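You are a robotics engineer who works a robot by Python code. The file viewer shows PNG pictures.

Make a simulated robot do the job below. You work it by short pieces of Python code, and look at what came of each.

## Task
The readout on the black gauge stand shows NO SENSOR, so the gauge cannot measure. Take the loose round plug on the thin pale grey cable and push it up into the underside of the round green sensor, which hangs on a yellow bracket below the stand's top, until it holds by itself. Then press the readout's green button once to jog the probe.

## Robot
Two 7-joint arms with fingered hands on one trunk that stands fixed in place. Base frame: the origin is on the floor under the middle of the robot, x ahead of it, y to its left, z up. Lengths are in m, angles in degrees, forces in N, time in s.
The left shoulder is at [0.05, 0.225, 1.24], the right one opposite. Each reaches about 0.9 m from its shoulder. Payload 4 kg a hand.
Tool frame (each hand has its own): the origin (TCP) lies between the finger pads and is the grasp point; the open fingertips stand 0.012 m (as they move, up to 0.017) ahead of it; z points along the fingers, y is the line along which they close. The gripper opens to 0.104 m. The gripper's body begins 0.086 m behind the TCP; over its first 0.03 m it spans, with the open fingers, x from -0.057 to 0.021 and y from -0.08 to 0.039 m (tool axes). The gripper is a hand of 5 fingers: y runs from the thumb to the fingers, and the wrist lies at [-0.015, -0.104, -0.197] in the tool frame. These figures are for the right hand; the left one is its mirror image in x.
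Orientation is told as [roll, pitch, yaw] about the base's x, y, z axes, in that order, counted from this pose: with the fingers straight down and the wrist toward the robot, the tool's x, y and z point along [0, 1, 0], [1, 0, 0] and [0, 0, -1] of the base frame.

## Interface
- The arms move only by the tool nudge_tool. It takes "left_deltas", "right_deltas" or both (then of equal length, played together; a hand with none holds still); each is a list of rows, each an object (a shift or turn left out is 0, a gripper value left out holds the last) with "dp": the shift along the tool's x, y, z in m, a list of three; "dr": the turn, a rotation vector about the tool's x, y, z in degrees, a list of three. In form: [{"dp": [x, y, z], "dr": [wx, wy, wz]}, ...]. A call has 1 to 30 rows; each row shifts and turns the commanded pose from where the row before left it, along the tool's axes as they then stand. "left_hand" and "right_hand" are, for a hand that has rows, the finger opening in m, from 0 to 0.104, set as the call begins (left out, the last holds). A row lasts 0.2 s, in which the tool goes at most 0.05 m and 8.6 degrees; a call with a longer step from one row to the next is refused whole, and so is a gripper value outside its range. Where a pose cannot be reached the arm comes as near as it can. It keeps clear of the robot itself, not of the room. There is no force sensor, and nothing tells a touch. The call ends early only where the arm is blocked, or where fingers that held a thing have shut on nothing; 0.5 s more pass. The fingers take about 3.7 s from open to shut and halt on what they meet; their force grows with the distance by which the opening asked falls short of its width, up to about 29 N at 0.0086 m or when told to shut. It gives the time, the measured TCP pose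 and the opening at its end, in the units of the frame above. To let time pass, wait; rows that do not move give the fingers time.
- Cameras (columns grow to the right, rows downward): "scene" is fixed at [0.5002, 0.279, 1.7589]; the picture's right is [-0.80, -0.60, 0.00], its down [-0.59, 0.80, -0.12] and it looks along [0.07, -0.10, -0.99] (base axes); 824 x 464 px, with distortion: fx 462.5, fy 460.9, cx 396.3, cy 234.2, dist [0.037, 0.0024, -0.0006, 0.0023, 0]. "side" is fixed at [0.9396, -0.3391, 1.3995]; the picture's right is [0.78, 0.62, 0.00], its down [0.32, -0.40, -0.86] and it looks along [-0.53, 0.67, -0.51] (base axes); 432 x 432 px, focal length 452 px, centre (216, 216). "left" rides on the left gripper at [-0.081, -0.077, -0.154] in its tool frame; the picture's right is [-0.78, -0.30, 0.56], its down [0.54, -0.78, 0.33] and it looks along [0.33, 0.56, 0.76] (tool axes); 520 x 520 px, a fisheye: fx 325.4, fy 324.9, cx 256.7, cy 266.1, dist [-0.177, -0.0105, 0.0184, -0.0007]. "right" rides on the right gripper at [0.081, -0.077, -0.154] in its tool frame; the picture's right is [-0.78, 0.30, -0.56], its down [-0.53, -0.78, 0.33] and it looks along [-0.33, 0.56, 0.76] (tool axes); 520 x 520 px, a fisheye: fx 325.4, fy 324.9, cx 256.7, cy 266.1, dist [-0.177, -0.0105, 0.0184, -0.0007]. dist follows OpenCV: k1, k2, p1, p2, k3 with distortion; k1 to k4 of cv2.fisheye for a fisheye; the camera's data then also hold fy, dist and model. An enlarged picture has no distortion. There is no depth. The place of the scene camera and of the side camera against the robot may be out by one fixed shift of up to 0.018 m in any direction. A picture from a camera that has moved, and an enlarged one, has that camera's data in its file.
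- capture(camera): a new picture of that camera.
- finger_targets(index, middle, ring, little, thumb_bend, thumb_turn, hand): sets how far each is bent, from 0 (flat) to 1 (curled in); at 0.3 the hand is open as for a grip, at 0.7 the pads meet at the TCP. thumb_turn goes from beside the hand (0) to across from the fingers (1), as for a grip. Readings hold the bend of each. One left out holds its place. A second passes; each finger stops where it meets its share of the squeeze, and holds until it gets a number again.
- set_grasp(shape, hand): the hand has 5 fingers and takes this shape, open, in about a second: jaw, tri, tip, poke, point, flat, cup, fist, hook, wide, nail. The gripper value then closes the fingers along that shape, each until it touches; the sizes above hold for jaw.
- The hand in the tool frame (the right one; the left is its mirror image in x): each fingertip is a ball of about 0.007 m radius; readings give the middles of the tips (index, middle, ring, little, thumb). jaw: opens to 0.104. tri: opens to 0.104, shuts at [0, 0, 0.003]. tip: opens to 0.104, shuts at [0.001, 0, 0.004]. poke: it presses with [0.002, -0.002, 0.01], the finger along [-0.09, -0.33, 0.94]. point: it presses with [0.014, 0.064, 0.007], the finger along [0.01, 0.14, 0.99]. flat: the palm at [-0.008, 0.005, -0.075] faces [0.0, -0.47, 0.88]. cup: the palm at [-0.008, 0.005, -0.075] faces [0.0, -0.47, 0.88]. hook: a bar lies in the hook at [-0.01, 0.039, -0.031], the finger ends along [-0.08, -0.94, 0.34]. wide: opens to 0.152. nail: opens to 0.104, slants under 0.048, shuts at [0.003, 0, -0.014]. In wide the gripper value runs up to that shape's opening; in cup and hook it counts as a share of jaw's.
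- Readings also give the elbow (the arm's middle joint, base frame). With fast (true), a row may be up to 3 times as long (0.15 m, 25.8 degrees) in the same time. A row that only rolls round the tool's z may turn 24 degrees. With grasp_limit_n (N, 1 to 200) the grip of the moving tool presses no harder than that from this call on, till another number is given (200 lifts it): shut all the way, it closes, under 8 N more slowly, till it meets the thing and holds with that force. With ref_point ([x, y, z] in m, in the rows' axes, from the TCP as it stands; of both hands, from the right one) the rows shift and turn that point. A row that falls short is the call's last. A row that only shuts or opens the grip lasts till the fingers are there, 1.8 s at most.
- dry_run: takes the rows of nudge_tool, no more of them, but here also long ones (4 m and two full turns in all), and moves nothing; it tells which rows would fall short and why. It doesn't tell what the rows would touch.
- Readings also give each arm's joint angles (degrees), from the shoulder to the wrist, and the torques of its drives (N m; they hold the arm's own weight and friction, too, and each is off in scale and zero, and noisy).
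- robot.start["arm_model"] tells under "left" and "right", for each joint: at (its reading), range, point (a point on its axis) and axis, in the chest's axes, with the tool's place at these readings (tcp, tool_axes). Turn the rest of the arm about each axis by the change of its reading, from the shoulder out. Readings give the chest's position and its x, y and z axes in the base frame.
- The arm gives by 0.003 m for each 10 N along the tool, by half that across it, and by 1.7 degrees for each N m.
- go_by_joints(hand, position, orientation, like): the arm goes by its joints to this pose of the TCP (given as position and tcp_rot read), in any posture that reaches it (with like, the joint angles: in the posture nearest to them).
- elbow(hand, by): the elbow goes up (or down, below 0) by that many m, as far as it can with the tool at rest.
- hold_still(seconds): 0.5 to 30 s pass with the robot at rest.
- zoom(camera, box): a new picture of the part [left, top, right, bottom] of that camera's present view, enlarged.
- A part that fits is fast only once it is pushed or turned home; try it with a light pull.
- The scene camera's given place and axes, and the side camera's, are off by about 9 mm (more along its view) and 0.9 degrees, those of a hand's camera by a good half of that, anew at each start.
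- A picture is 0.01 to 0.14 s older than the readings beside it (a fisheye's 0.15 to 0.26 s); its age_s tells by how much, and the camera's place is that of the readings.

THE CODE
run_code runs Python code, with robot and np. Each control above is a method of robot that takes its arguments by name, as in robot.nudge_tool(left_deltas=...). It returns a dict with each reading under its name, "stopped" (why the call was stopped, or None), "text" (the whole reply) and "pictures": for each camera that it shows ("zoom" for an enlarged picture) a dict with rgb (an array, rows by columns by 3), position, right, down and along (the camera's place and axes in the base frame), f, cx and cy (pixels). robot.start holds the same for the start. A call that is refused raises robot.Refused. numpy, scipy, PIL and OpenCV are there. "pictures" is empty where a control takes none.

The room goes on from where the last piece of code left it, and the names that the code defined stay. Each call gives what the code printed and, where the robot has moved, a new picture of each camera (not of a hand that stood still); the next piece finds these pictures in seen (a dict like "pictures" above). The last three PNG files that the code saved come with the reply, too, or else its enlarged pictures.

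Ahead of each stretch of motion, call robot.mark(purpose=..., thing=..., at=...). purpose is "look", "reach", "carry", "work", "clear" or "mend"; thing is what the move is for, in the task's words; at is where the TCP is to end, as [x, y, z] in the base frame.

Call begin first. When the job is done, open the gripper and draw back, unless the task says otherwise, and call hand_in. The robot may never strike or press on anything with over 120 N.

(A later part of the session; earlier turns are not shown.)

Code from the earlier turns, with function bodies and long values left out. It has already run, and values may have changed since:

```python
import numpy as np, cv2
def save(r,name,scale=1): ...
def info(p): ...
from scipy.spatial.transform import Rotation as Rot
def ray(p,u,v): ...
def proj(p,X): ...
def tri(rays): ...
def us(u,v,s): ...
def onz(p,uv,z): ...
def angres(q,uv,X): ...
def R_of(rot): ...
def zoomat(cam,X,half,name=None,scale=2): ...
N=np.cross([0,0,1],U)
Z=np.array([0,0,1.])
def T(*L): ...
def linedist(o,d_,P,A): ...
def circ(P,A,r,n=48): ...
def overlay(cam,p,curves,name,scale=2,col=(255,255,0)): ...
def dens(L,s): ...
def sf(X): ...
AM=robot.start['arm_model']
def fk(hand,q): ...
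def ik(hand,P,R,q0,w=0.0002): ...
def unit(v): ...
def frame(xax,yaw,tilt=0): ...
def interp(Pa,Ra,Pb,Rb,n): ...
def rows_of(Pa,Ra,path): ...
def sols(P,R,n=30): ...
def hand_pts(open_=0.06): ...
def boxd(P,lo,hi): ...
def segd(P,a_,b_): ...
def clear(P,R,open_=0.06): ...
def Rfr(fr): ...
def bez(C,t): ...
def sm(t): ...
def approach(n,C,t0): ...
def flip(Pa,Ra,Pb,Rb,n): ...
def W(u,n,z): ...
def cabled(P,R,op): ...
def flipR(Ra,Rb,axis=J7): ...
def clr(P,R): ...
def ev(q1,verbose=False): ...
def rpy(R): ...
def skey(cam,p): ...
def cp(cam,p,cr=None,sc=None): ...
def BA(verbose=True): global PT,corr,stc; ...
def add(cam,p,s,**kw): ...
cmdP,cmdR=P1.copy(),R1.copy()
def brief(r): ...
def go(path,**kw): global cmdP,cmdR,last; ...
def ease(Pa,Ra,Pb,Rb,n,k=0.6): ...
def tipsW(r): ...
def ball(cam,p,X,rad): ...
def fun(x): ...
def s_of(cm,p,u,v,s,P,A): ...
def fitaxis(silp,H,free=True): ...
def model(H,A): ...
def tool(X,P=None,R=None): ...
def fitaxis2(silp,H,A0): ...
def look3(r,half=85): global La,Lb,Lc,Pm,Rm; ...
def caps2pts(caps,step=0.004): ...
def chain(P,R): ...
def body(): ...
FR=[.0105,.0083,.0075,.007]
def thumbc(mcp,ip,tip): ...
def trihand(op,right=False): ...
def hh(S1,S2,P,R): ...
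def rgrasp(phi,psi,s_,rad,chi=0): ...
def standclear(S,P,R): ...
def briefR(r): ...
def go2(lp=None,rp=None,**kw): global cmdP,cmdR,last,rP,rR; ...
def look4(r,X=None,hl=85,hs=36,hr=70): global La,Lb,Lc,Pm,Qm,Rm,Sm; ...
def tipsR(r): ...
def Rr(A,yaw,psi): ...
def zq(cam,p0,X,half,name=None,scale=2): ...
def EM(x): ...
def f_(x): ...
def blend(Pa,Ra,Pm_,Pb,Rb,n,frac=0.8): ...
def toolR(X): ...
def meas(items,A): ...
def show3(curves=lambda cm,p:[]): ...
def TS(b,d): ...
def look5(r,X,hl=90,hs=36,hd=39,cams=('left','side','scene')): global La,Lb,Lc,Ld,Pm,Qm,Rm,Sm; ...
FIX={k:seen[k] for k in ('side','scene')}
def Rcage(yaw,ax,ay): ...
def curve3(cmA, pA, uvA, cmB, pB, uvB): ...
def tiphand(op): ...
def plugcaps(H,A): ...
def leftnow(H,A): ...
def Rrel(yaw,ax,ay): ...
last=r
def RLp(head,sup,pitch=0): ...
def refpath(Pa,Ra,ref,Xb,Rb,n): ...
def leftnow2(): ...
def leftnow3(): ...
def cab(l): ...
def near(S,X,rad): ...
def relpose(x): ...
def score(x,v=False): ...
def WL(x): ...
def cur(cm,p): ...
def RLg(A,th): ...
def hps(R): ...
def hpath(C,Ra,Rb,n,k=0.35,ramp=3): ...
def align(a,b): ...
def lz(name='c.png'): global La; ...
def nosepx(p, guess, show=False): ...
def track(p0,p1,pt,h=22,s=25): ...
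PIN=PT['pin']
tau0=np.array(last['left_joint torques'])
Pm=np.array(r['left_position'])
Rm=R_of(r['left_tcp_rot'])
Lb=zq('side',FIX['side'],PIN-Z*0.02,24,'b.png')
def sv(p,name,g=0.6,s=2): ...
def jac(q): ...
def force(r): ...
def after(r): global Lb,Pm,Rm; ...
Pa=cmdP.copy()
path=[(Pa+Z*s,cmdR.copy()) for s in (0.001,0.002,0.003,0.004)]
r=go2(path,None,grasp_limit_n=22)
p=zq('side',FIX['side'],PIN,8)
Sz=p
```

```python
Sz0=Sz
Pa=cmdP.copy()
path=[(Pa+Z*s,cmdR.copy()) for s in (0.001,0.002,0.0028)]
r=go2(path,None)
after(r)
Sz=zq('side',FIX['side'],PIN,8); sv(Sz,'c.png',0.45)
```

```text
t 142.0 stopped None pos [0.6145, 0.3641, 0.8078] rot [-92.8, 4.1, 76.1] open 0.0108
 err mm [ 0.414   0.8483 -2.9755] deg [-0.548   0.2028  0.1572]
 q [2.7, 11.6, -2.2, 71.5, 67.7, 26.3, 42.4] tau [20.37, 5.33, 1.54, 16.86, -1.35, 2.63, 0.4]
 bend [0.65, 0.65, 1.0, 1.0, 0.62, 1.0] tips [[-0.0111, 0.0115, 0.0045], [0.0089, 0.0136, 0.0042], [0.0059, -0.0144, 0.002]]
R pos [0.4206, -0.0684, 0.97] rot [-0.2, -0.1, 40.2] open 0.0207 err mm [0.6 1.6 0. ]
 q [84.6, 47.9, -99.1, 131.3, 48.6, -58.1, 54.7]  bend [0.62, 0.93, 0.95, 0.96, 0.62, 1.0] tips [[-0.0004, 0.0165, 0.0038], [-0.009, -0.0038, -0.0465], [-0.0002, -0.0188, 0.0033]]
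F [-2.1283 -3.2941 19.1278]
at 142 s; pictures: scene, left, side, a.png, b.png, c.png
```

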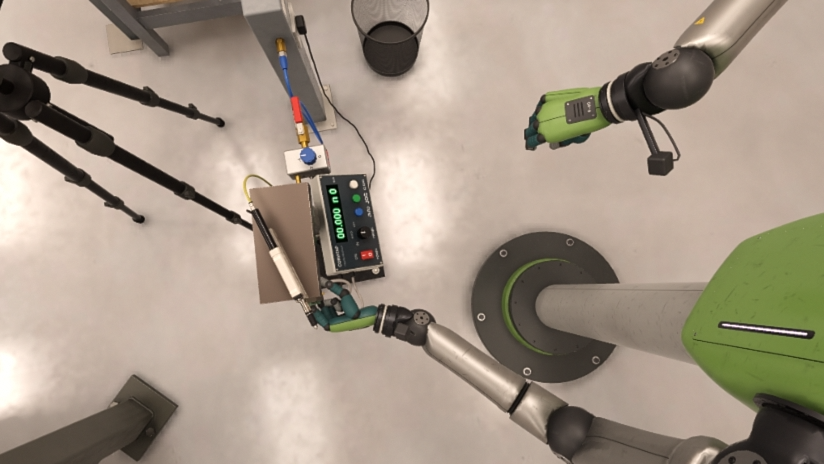

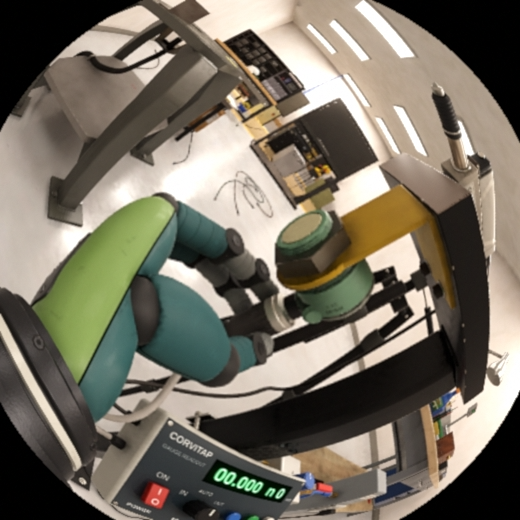

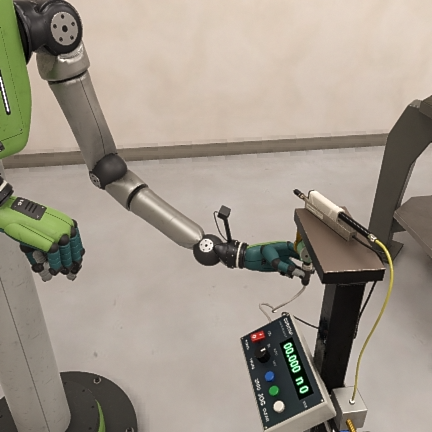

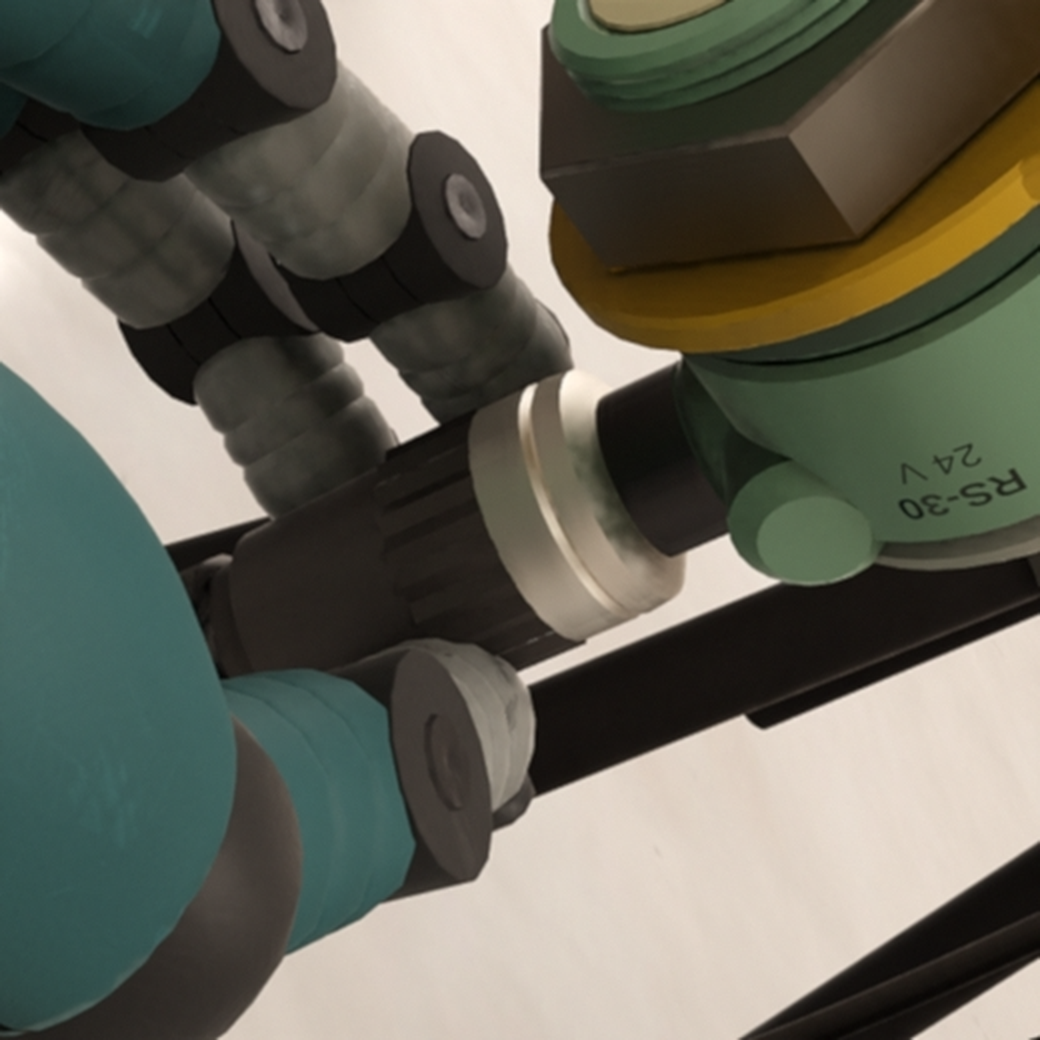

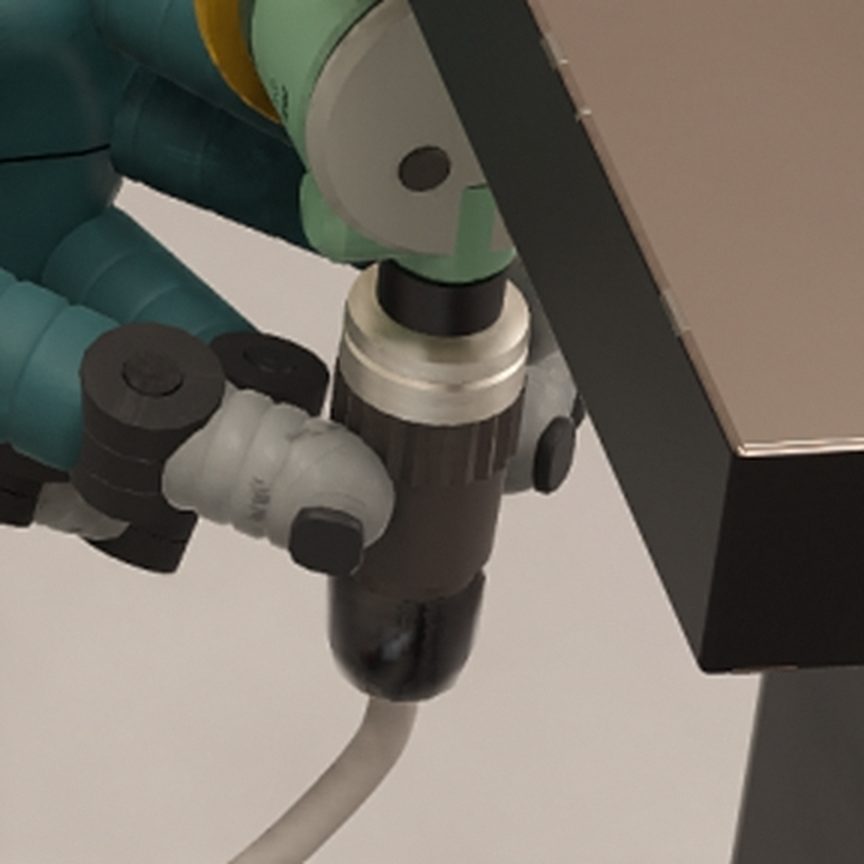

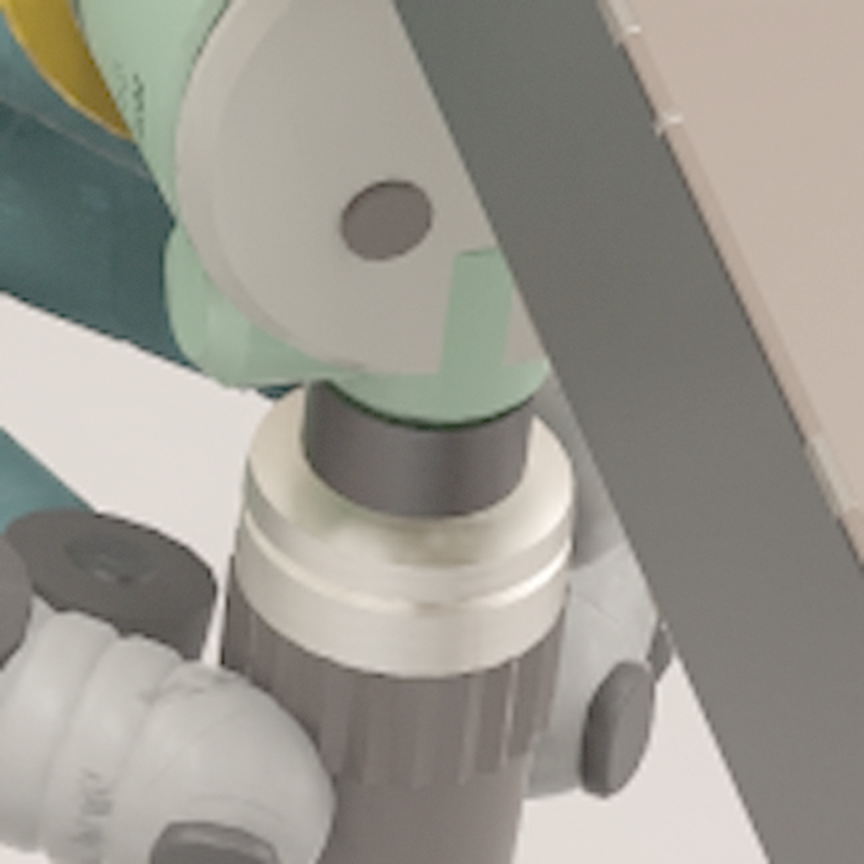

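```python
Pa=cmdP.copy()
path=[(Pa-Z*s,cmdR.copy()) for s in (0.003,0.006,0.0085,0.0102)]
robot.mark(purpose='work',thing='round plug (light pull to check that it holds)',at=[float(x) for x in path[-1][0]])
r=go2(path,None)
after(r)
Sz1=Sz; Sz=zq('side',FIX['side'],PIN,8); sv(Sz,'c.png',0.45)
```

```text
t 143.2 stopped None pos [0.615, 0.3635, 0.8049] rot [-93.5, 3.6, 75.9] open 0.0109
 err mm [0.914  0.2483 4.3245] deg [-0.2327 -0.5955  0.0009]
 q [3.3, 12.5, -3.7, 69.8, 66.4, 28.1, 45.0] tau [10.51, 4.54, 0.22, 6.88, -0.32, 0.28, -0.31]
 bend [0.65, 0.65, 1.0, 1.0, 0.62, 1.0] tips [[-0.0103, 0.011, 0.0053], [0.0085, 0.0126, 0.0033], [0.0042, -0.0162, 0.0021]]
R pos [0.4196, -0.0694, 0.9697] rot [-0.2, -0.1, 40.2] open 0.0207 err mm [-0.4  0.6 -0.3]
 q [84.6, 47.9, -99.1, 131.3, 48.6, -58.1, 54.7]  bend [0.62, 0.93, 0.95, 0.96, 0.62, 1.0] tips [[-0.0004, 0.0165, 0.0038], [-0.009, -0.0038, -0.0465], [-0.0002, -0.0188, 0.0033]]
F [ 0.5842 -0.5792 -0.3185]
at 143 s; pictures: scene, side, a.png, b.png, c.png
```

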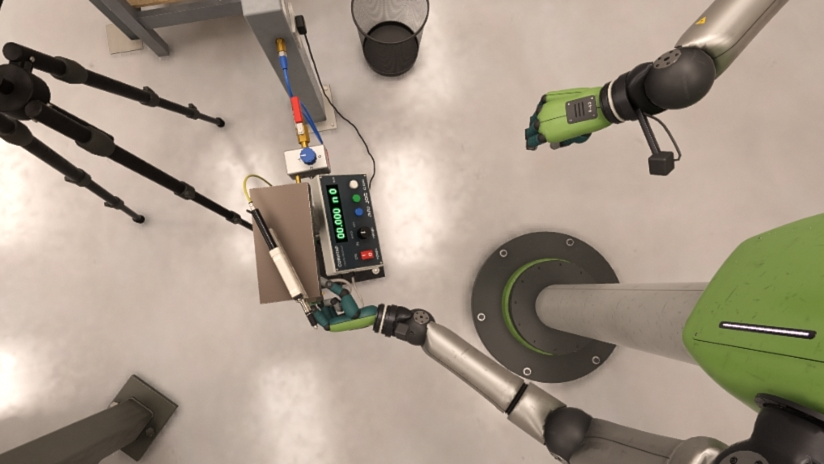

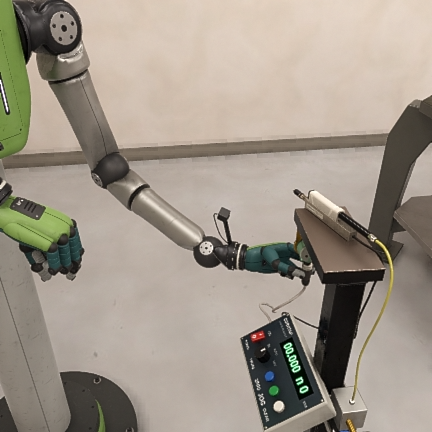

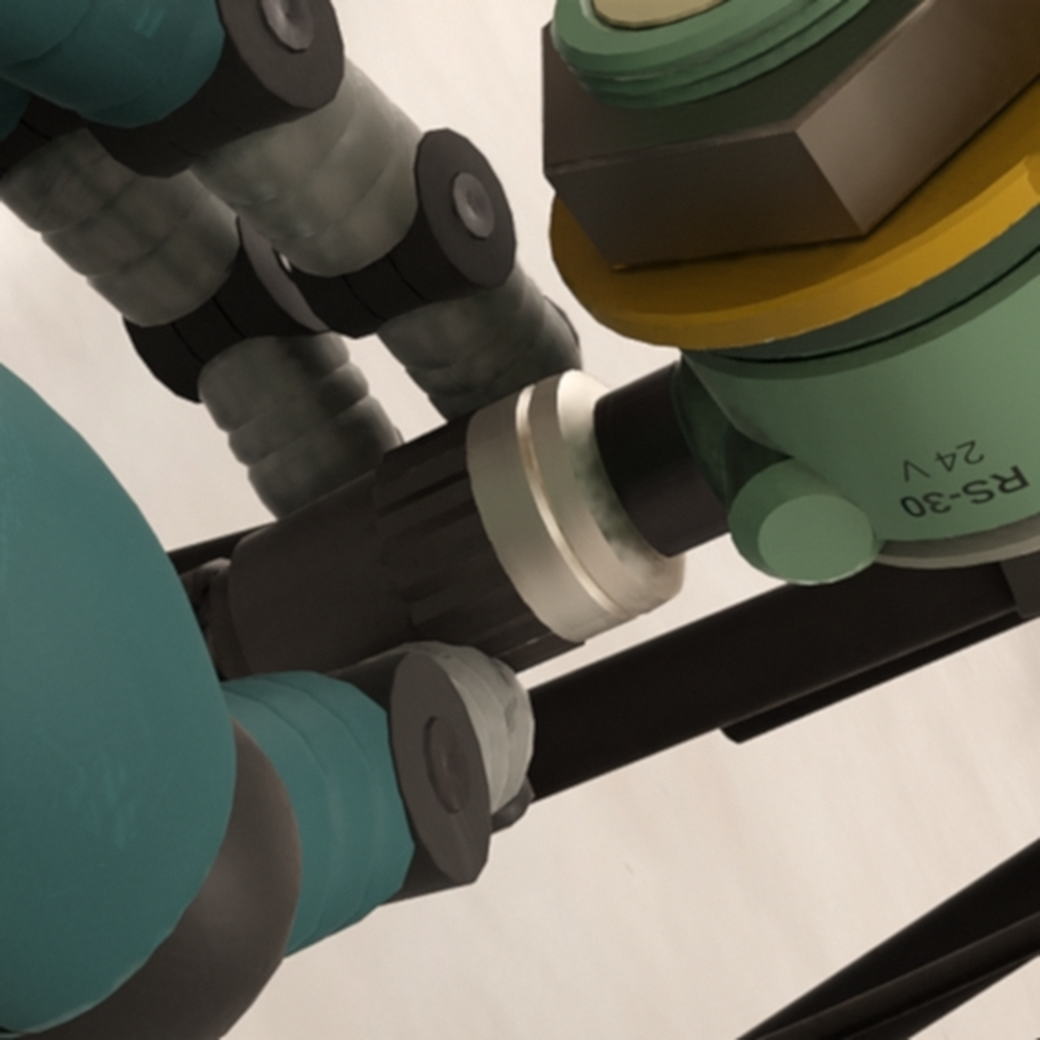

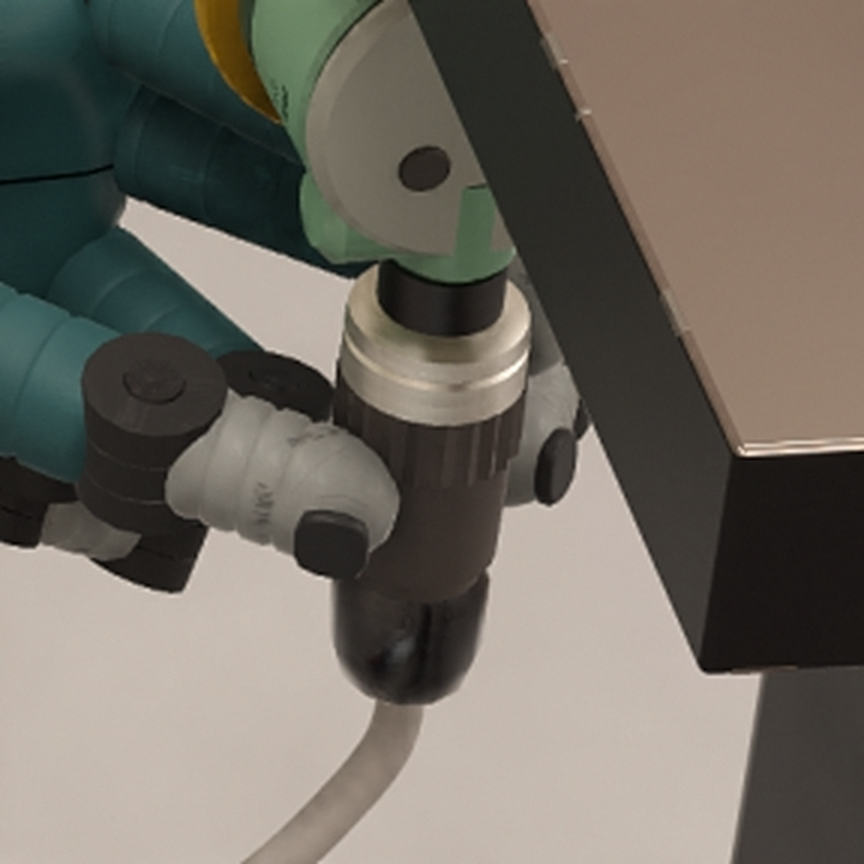

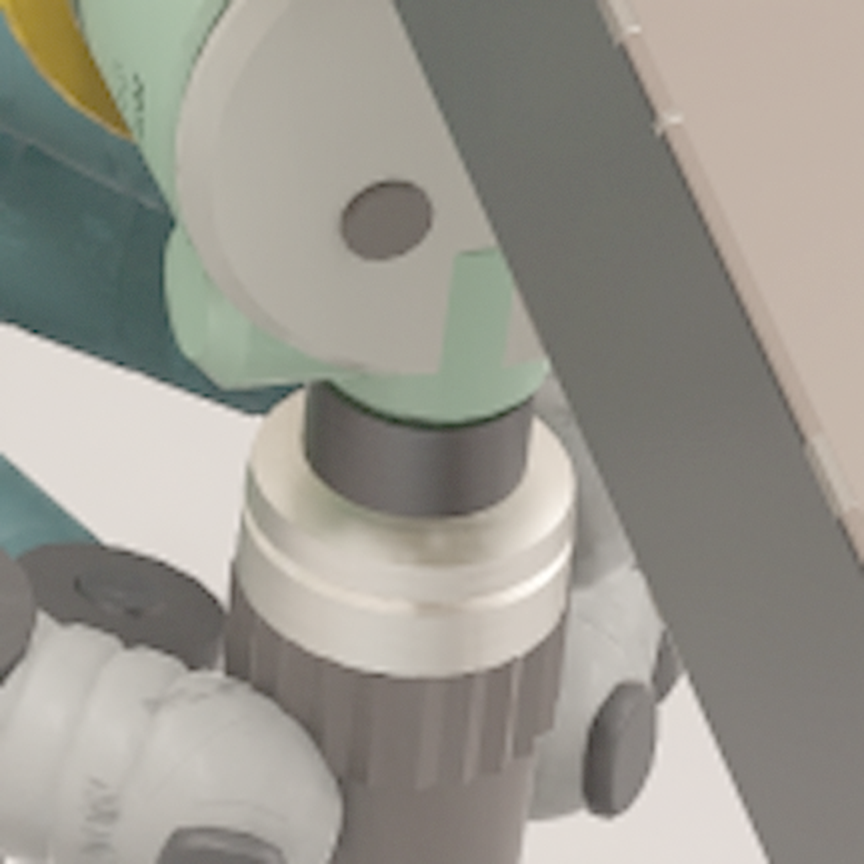

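```python
Pa=cmdP.copy(); Pneutral=cmdP.copy()
path=[(Pa-Z*s,cmdR.copy()) for s in (0.0012,0.0022)]
r=go2(path,None)
after(r)
Sz=zq('side',FIX['side'],PIN,8); sv(Sz,'c.png',0.45)
```

```text
t 143.8 stopped None pos [0.6154, 0.364, 0.8027] rot [-93.6, 3.5, 75.9] open 0.011
 err mm [1.314  0.7483 4.3245] deg [-0.16   -0.7167  0.0065]
 q [3.5, 12.6, -4.0, 69.4, 66.1, 28.5, 45.6] tau [5.83, 3.45, -0.95, 3.52, -0.17, -0.43, -0.46]
 bend [0.65, 0.65, 1.0, 1.0, 0.63, 1.0] tips [[-0.0102, 0.0119, 0.0049], [0.0072, 0.0124, 0.0038], [0.0042, -0.0162, 0.0021]]
R pos [0.4193, -0.0694, 0.9698] rot [-0.2, -0.1, 40.2] open 0.0207 err mm [-0.7  0.6 -0.2]
 q [84.6, 47.9, -99.1, 131.3, 48.6, -58.1, 54.7]  bend [0.62, 0.93, 0.95, 0.96, 0.62, 1.0] tips [[-0.0004, 0.0165, 0.0038], [-0.009, -0.0038, -0.0465], [-0.0002, -0.0188, 0.0033]]
F [-2.3271 -1.4177 -6.3807]
at 144 s; pictures: scene, side, a.png, b.png, c.png
```

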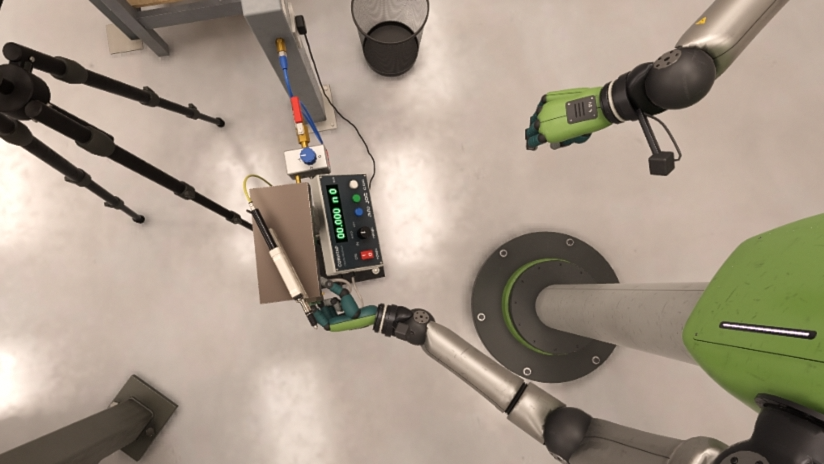

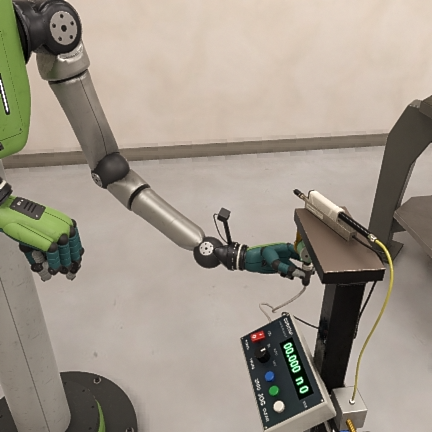

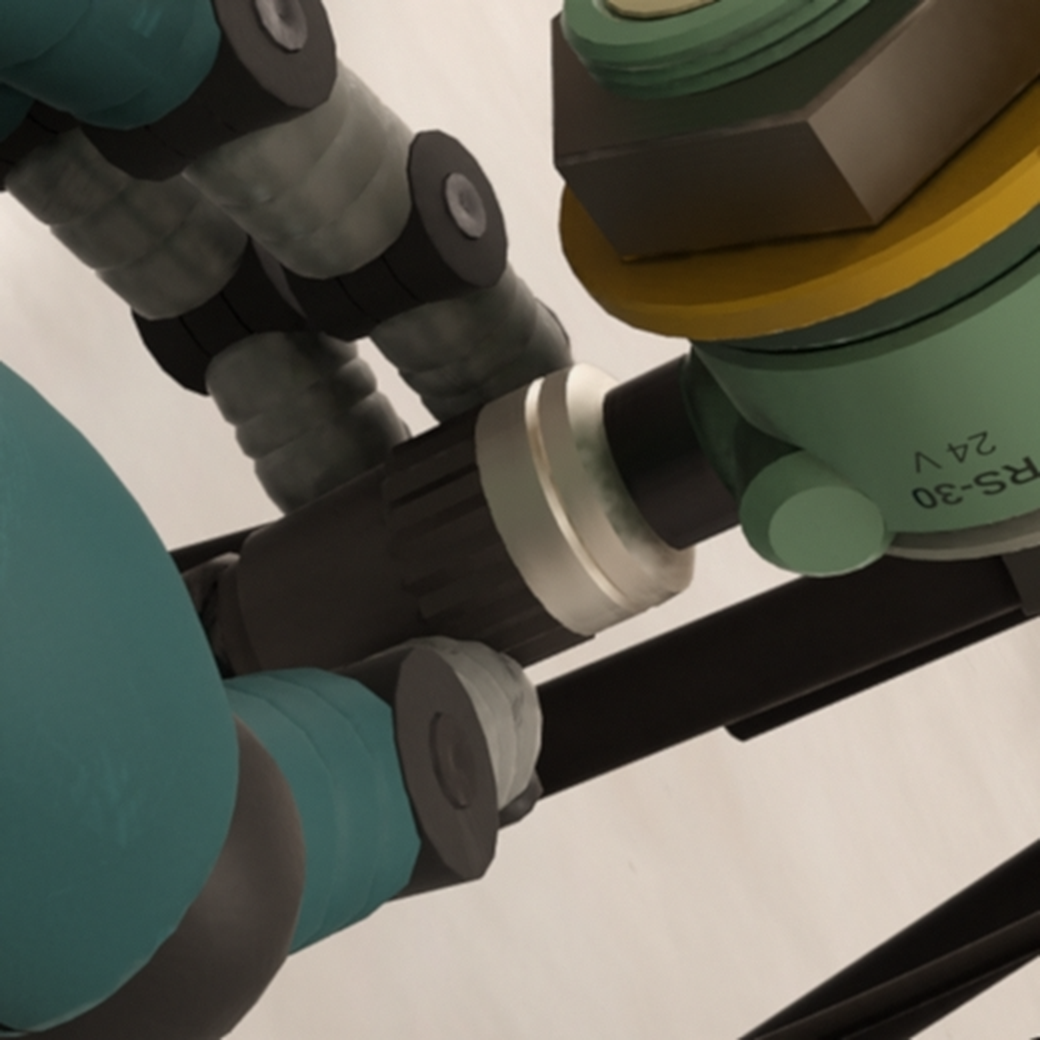

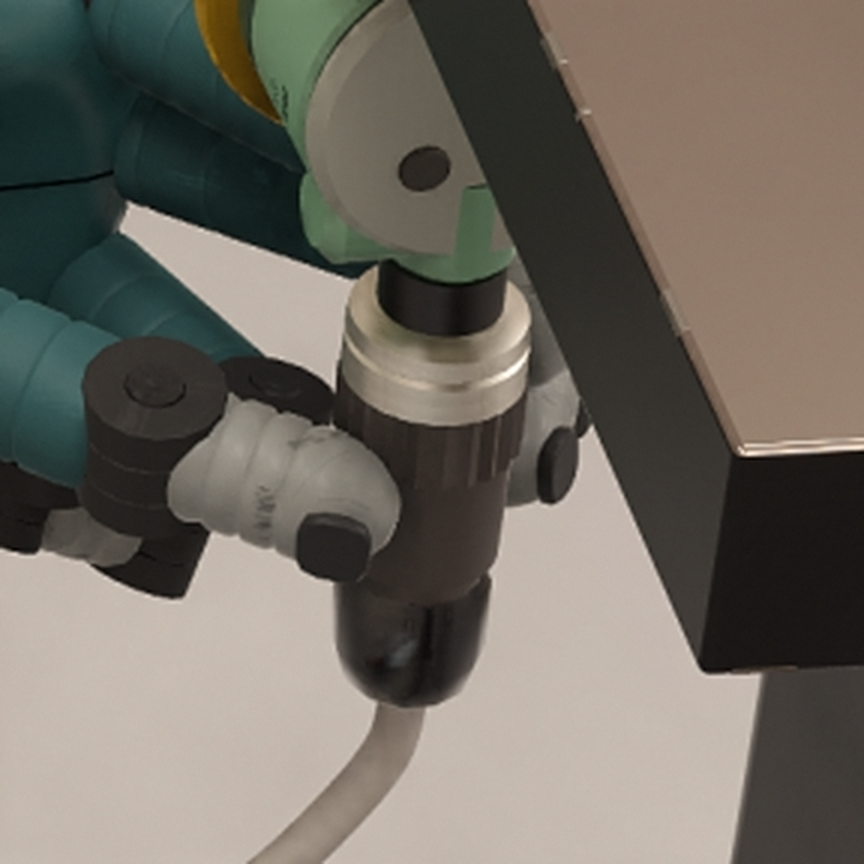

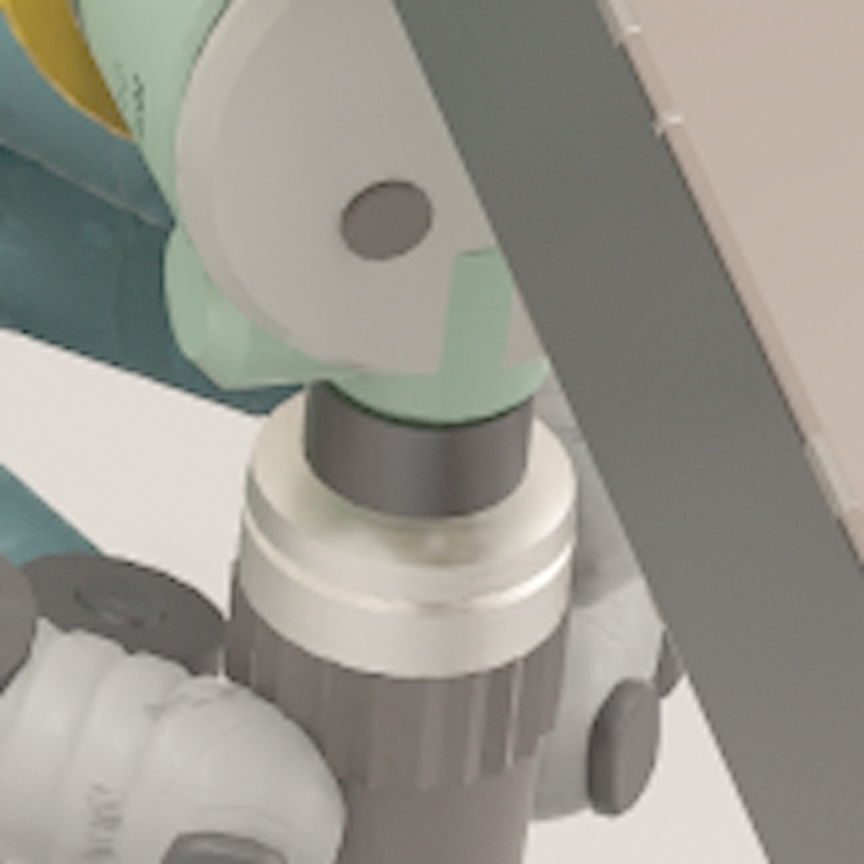

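```python
print(AM['left']['range'])
print(last['text'])
p=robot.zoom(camera='side',box=[200,230,400,430])['pictures']['zoom']; sv(p,'a.png',0.8); Sa=p
p=robot.zoom(camera='scene',box=[240,160,440,360])['pictures']['zoom']; sv(p,'b.png',0.8); Sb=p; print(p['rgb'].shape)
```

```text
[[-66.0, 170.0], [-23.0, 147.0], [-147.0, 147.0], [2.0, 144.0], [-164.0, 164.0], [-115.0, 115.0], [-172.0, 172.0]]
time: 143.8
left_position: [0.6154, 0.364, 0.8027]
left_tcp_rot: [-93.6, 3.5, 75.9]
left_opening: 0.011
left_shape: tri
left_bend: [0.65, 0.65, 1.0, 1.0, 0.63, 1.0]
left_fingertips: [[-0.0102, 0.0119, 0.0049], [0.0072, 0.0124, 0.0038], [0.0252, -0.0035, -0.0658], [0.0371, -0.005, -0.0701], [0.0042, -0.0162, 0.0021]]
left_joint angles: [3.5, 12.6, -4.0, 69.4, 66.1, 28.5, 45.6]
left_joint torques: [5.83, 3.45, -0.95, 3.52, -0.17, -0.43, -0.46]
left_elbow: [0.0902, 0.302, 0.9026]
right_position: [0.4193, -0.0694, 0.9698]
right_tcp_rot: [-0.2, -0.1, 40.2]
right_opening: 0.0207
right_shape: tip
right_bend: [0.62, 0.93, 0.95, 0.96, 0.62, 1.0]
right_fingertips: [[-0.0004, 0.0165, 0.0038], [-0.009, -0.0038, -0.0465], [-0.0255, -0.0068, -0.0552], [-0.0353, -0.0078, -0.063], [-0.0002, -0.0188, 0.0033]]
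right_joint angles: [84.6, 47.9, -99.1, 131.3, 48.6, -58.1, 54.7]
right_joint torques: [20.7, -0.36, 4.4, 1.19, -0.47, 0.39, -0.35]
right_elbow: [0.2986, -0.4707, 1.214]
left joints allow a turn about the tool's z of: [60.0, -10.0]
chest position: [-0.0009, -0.001, 1.2402]
chest axes: [[1.0, 0.0, 0.0003], [0.0, 1.0, 0.0001], [-0.0003, -0.0001, 1.0]]
(460, 824, 3)
at 144 s; pictures: a.png, b.png
```

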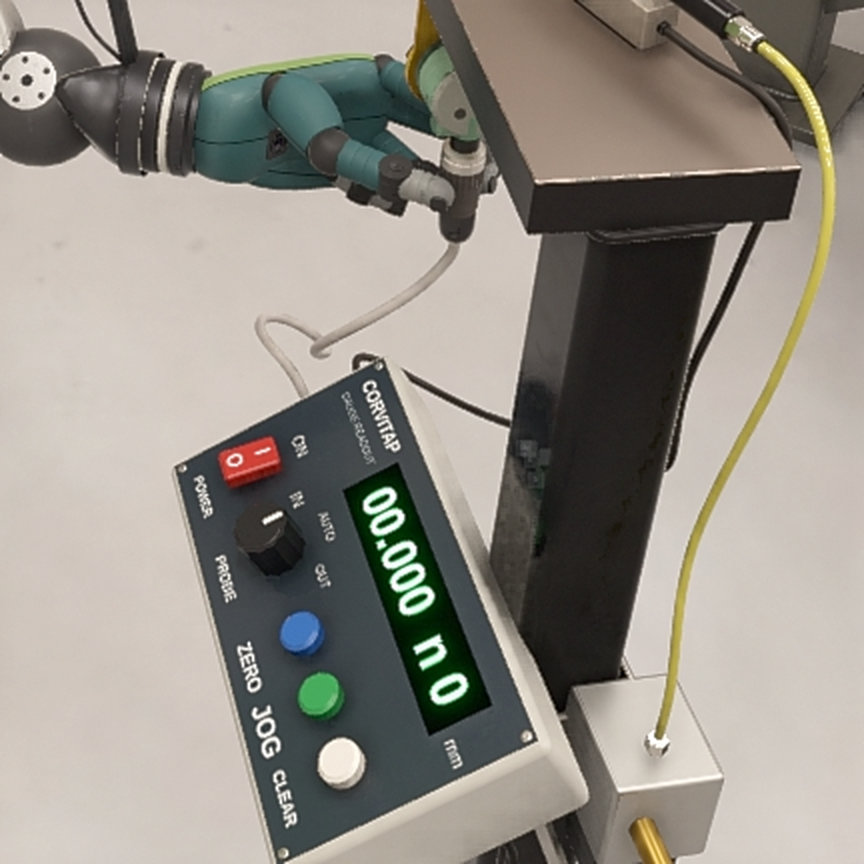

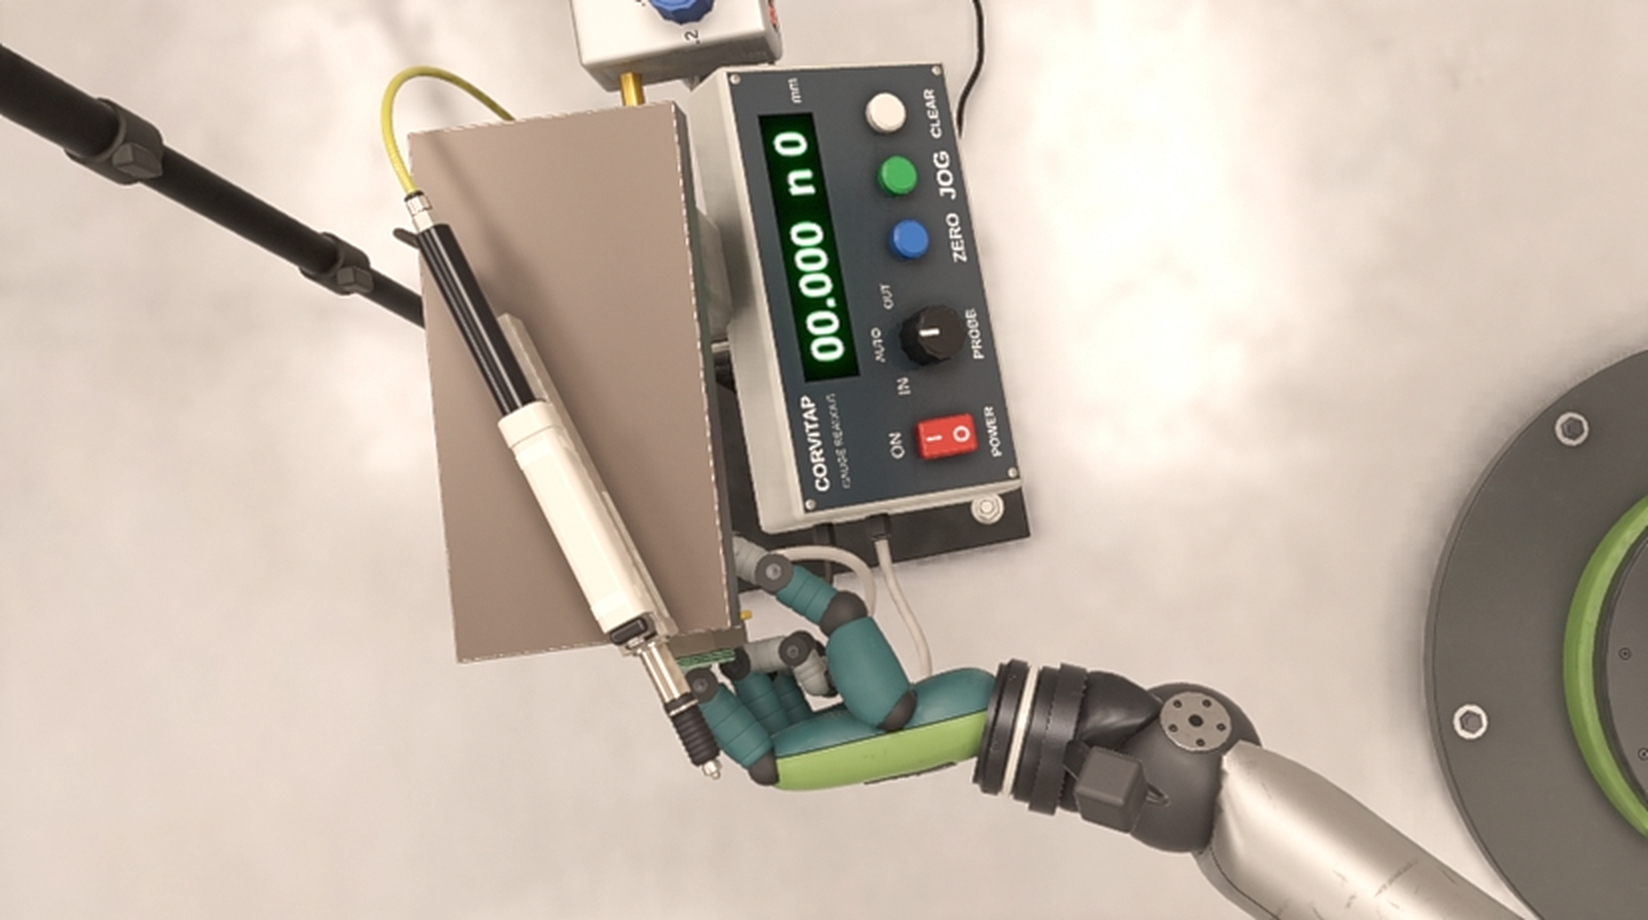

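```python
print(FR)
GB=np.array([0.6766,0.1586,0.6767]); NIN=unit(np.array([0.342,0.365,-0.866])); PK=np.array([-0.002,-0.002,0.01])
print(T(('side',Sa,319,692,2),('scene',Sb,899,175,2)))
def pokehand():
    C=body()
    C+=chain([[-0.012,0.03,-0.078],[-0.008,0.024,-0.033],[-0.005,0.009,-0.014],[-0.002,0.0,0.003]],FR)
    C+=chain([[0.008,0.031,-0.079],[0.009,0.015,-0.022],[0.009,-0.012,-0.03],[0.009,-0.005,-0.05]],FR)
    C+=thumbc([-0.002,-0.042,-0.05],[0,-0.045,-0.02],[0,-0.045,-0.005])
    return caps2pts(C)
SP=pokehand()
q0=np.array(last['left_joint angles'],float)
def Rpress(yaw,lean=0):
    y=np.array([np.cos(np.radians(yaw)),np.sin(np.radians(yaw)),0]); y=unit(y-NIN*(y@NIN)); R=np.array([np.cross(y,NIN),y,NIN]).T
    return R@Rot.from_rotvec([-np.radians(lean),0,0]).as_matrix()
for yaw in (-40,-20,0,20,40):
  for lean in (0,10,19):
    R=Rpress(yaw,lean); P=GB+NIN*0.008-R@PK
    q,e=ik('left',P,R,np.array([30,0,-10,45,-10,20,10.]))
    print(yaw,lean,'finger ang',round(np.degrees(np.arccos(unit(R@[0.09,-0.33,0.94])@NIN)),1),q.round(0),round(e,4),'rot',round(np.degrees(Rot.from_matrix(cmdR.T@R).magnitude())),standclear(SP,P,R))
```

```text
[0.0105, 0.0083, 0.0075, 0.007]
(array([0.6766, 0.1589, 0.6777]), array([0., 0.]))
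-40 0 finger ang 20.0 [ 31.   9. -33.  53.   6. -31. -19.] 0.0001 rot 153 {'top': 0.129, 'probe': 0.178, 'readout': -0.002, 'knob': 0.018, 'col': 0.067, 'sensor': 0.149}
-40 10 finger ang 10.7 [ 32.  17. -47.  55.  11. -18.  -8.] 0.0002 rot 148 {'top': 0.129, 'probe': 0.168, 'readout': -0.002, 'knob': 0.014, 'col': 0.066, 'sensor': 0.13}
-40 19 finger ang 5.2 [ 32.  21. -54.  53.  -0.  -4.  10.] 0.0002 rot 145 {'top': 0.132, 'probe': 0.166, 'readout': -0.009, 'knob': 0.008, 'col': 0.066, 'sensor': 0.118}
-20 0 finger ang 20.0 [ 24.  -1. -14.  54. -23. -27.  -1.] 0.0001 rot 139 {'top': 0.145, 'probe': 0.207, 'readout': -0.002, 'knob': 0.022, 'col': 0.066, 'sensor': 0.17}
-20 10 finger ang 10.7 [ 21.   1. -14.  55. -22. -15.  -1.] 0.0001 rot 136 {'top': 0.148, 'probe': 0.209, 'readout': -0.002, 'knob': 0.019, 'col': 0.069, 'sensor': 0.163}
-20 19 finger ang 5.2 [ 19.   2. -13.  53. -22.  -1.  -1.] 0.0001 rot 133 {'top': 0.153, 'probe': 0.216, 'readout': -0.009, 'knob': 0.015, 'col': 0.071, 'sensor': 0.159}
0 0 finger ang 20.0 [ 23.  -9.  -4.  51. -58. -26.  34.] 0.0003 rot 126 {'top': 0.146, 'probe': 0.24, 'readout': -0.002, 'knob': 0.033, 'col': 0.067, 'sensor': 0.179}
0 10 finger ang 10.7 [ 23. -23.  32.  51. -18.   4. -41.] 0.0012 rot 123 {'top': 0.153, 'probe': 0.244, 'readout': -0.002, 'knob': 0.031, 'col': 0.072, 'sensor': 0.178}
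0 19 finger ang 5.2 [ 20. -17.  22.  47. -20.  14. -28.] 0.0002 rot 121 {'top': 0.162, 'probe': 0.246, 'readout': -0.009, 'knob': 0.03, 'col': 0.077, 'sensor': 0.177}
20 0 finger ang 20.0 [  28.  -23.   27.   42.   63.   25. -102.] 0.001 rot 112 {'top': 0.151, 'probe': 0.243, 'readout': -0.002, 'knob': 0.048, 'col': 0.07, 'sensor': 0.174}
20 10 finger ang 10.7 [ 27. -23.  31.  39.  25.  27. -68.] 0.0005 rot 110 {'top': 0.163, 'probe': 0.247, 'readout': -0.002, 'knob': 0.041, 'col': 0.077, 'sensor': 0.178}
20 19 finger ang 5.2 [ 28. -20.  32.  30.   6.  38. -49.] 0.0002 rot 110 {'top': 0.175, 'probe': 0.253, 'readout': -0.009, 'knob': 0.035, 'col': 0.078, 'sensor': 0.183}
40 0 finger ang 20.0 [ 38. -23.  40.  23.  40.  45. -69.] 0.0004 rot 98 {'top': 0.163, 'probe': 0.244, 'readout': -0.002, 'knob': 0.039, 'col': 0.073, 'sensor': 0.174}
40 10 finger ang 10.7 [ 41. -17.  29.   7.  36.  58. -54.] 0.061 rot 98 {'top': 0.175, 'probe': 0.255, 'readout': -0.002, 'knob': 0.037, 'col': 0.078, 'sensor': 0.185}
40 19 finger ang 5.2 [ 39. -17.  27.   7.  29.  62. -47.] 0.1953 rot 99 {'top': 0.188, 'probe': 0.265, 'readout': -0.006, 'knob': 0.035, 'col': 0.079, 'sensor': 0.195}
at 144 s; pictures: none, as the robot has not moved
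```

```python
GB=np.array([0.6766,0.1587,0.6772])
zt=cmdR[:,2].copy(); print(zt)
P0=Pneutral.copy()
Pe=P0-zt*0.075+N*0.01
path=[(P0,cmdR.copy())]*5
Cc=[P0,P0-zt*0.045,Pe]
for t in (0.05,0.18,0.38,0.62,0.85,1.0): path.append((bez(Cc,t),cmdR.copy()))
for P,R in path[4:]: print(P,standclear(trihand(0.044),P,R))
print('poke',standclear(SP,Pe,cmdR),standclear(trihand(0.104),Pe,cmdR))
print(robot.dry_run(left_deltas=rows_of(cmdP,cmdR,path))['text'])
robot.mark(purpose='clear',thing='round plug',at=[float(x) for x in Pe])
r=go2(path,None,left_hand=0.044)
Pm=np.array(r['left_position']); Rm=R_of(r['left_tcp_rot'])
La=zoomat('left',PIN-Z*0.02,60,'a.png'); Lb=zq('side',FIX['side'],PIN-Z*0.02,24,'b.png')
```

```text
[ 0.9696 -0.2397  0.0499]
[0.6141 0.3633 0.8006] {'top': 0.105, 'probe': 0.121, 'readout': 0.068, 'knob': 0.147, 'col': 0.085, 'sensor': 0.018}
[0.6097 0.3643 0.8004] {'top': 0.105, 'probe': 0.123, 'readout': 0.071, 'knob': 0.148, 'col': 0.089, 'sensor': 0.018}
[0.5986 0.3668 0.7998] {'top': 0.106, 'probe': 0.126, 'readout': 0.079, 'knob': 0.15, 'col': 0.099, 'sensor': 0.017}
[0.582  0.3699 0.799 ] {'top': 0.107, 'probe': 0.128, 'readout': 0.085, 'knob': 0.154, 'col': 0.114, 'sensor': 0.016}
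[0.5629 0.3724 0.7981] {'top': 0.111, 'probe': 0.129, 'readout': 0.093, 'knob': 0.16, 'col': 0.132, 'sensor': 0.021}
[0.5455 0.3737 0.7973] {'top': 0.116, 'probe': 0.129, 'readout': 0.102, 'knob': 0.167, 'col': 0.148, 'sensor': 0.031}
[0.5345 0.3739 0.7968] {'top': 0.119, 'probe': 0.13, 'readout': 0.109, 'knob': 0.171, 'col': 0.158, 'sensor': 0.038}
poke {'top': 0.12, 'probe': 0.136, 'readout': 0.113, 'knob': 0.169, 'col': 0.163, 'sensor': 0.047} {'top': 0.126, 'probe': 0.134, 'readout': 0.114, 'knob': 0.157, 'col': 0.154, 'sensor': 0.046}
every row is in reach
left fingertips at the last pose, as now bent (base frame): [[0.542, 0.385, 0.806], [0.542, 0.385, 0.789], [0.471, 0.384, 0.768], [0.467, 0.383, 0.756], [0.533, 0.357, 0.793]]
t 146.5 stopped None pos [0.5348, 0.3738, 0.7961] rot [-92.9, 3.6, 75.9] open 0.0439
 err mm [ 0.2695 -0.1311 -0.7345] deg [-0.087  -0.0147 -0.0364]
 q [-9.6, 14.3, -1.6, 81.1, 66.4, 28.9, 46.5] tau [6.63, 5.67, 1.68, 6.81, -0.32, 0.81, -0.16]
 bend [0.53, 0.53, 0.95, 0.96, 0.51, 1.0] tips [[-0.0091, 0.0285, 0.004], [0.008, 0.0286, 0.0038], [0.0011, -0.0301, 0.0017]]
R pos [0.4197, -0.0694, 0.9696] rot [-0.2, -0.1, 40.1] open 0.0207 err mm [-0.3  0.6 -0.4]
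 q [84.6, 47.9, -99.1, 131.3, 48.6, -58.1, 54.7]  bend [0.62, 0.93, 0.95, 0.96, 0.62, 1.0] tips [[-0.0004, 0.0165, 0.0038], [-0.009, -0.0038, -0.0465], [-0.0002, -0.0188, 0.0033]]
at 146 s; pictures: scene, left, side, a.png, b.png
```

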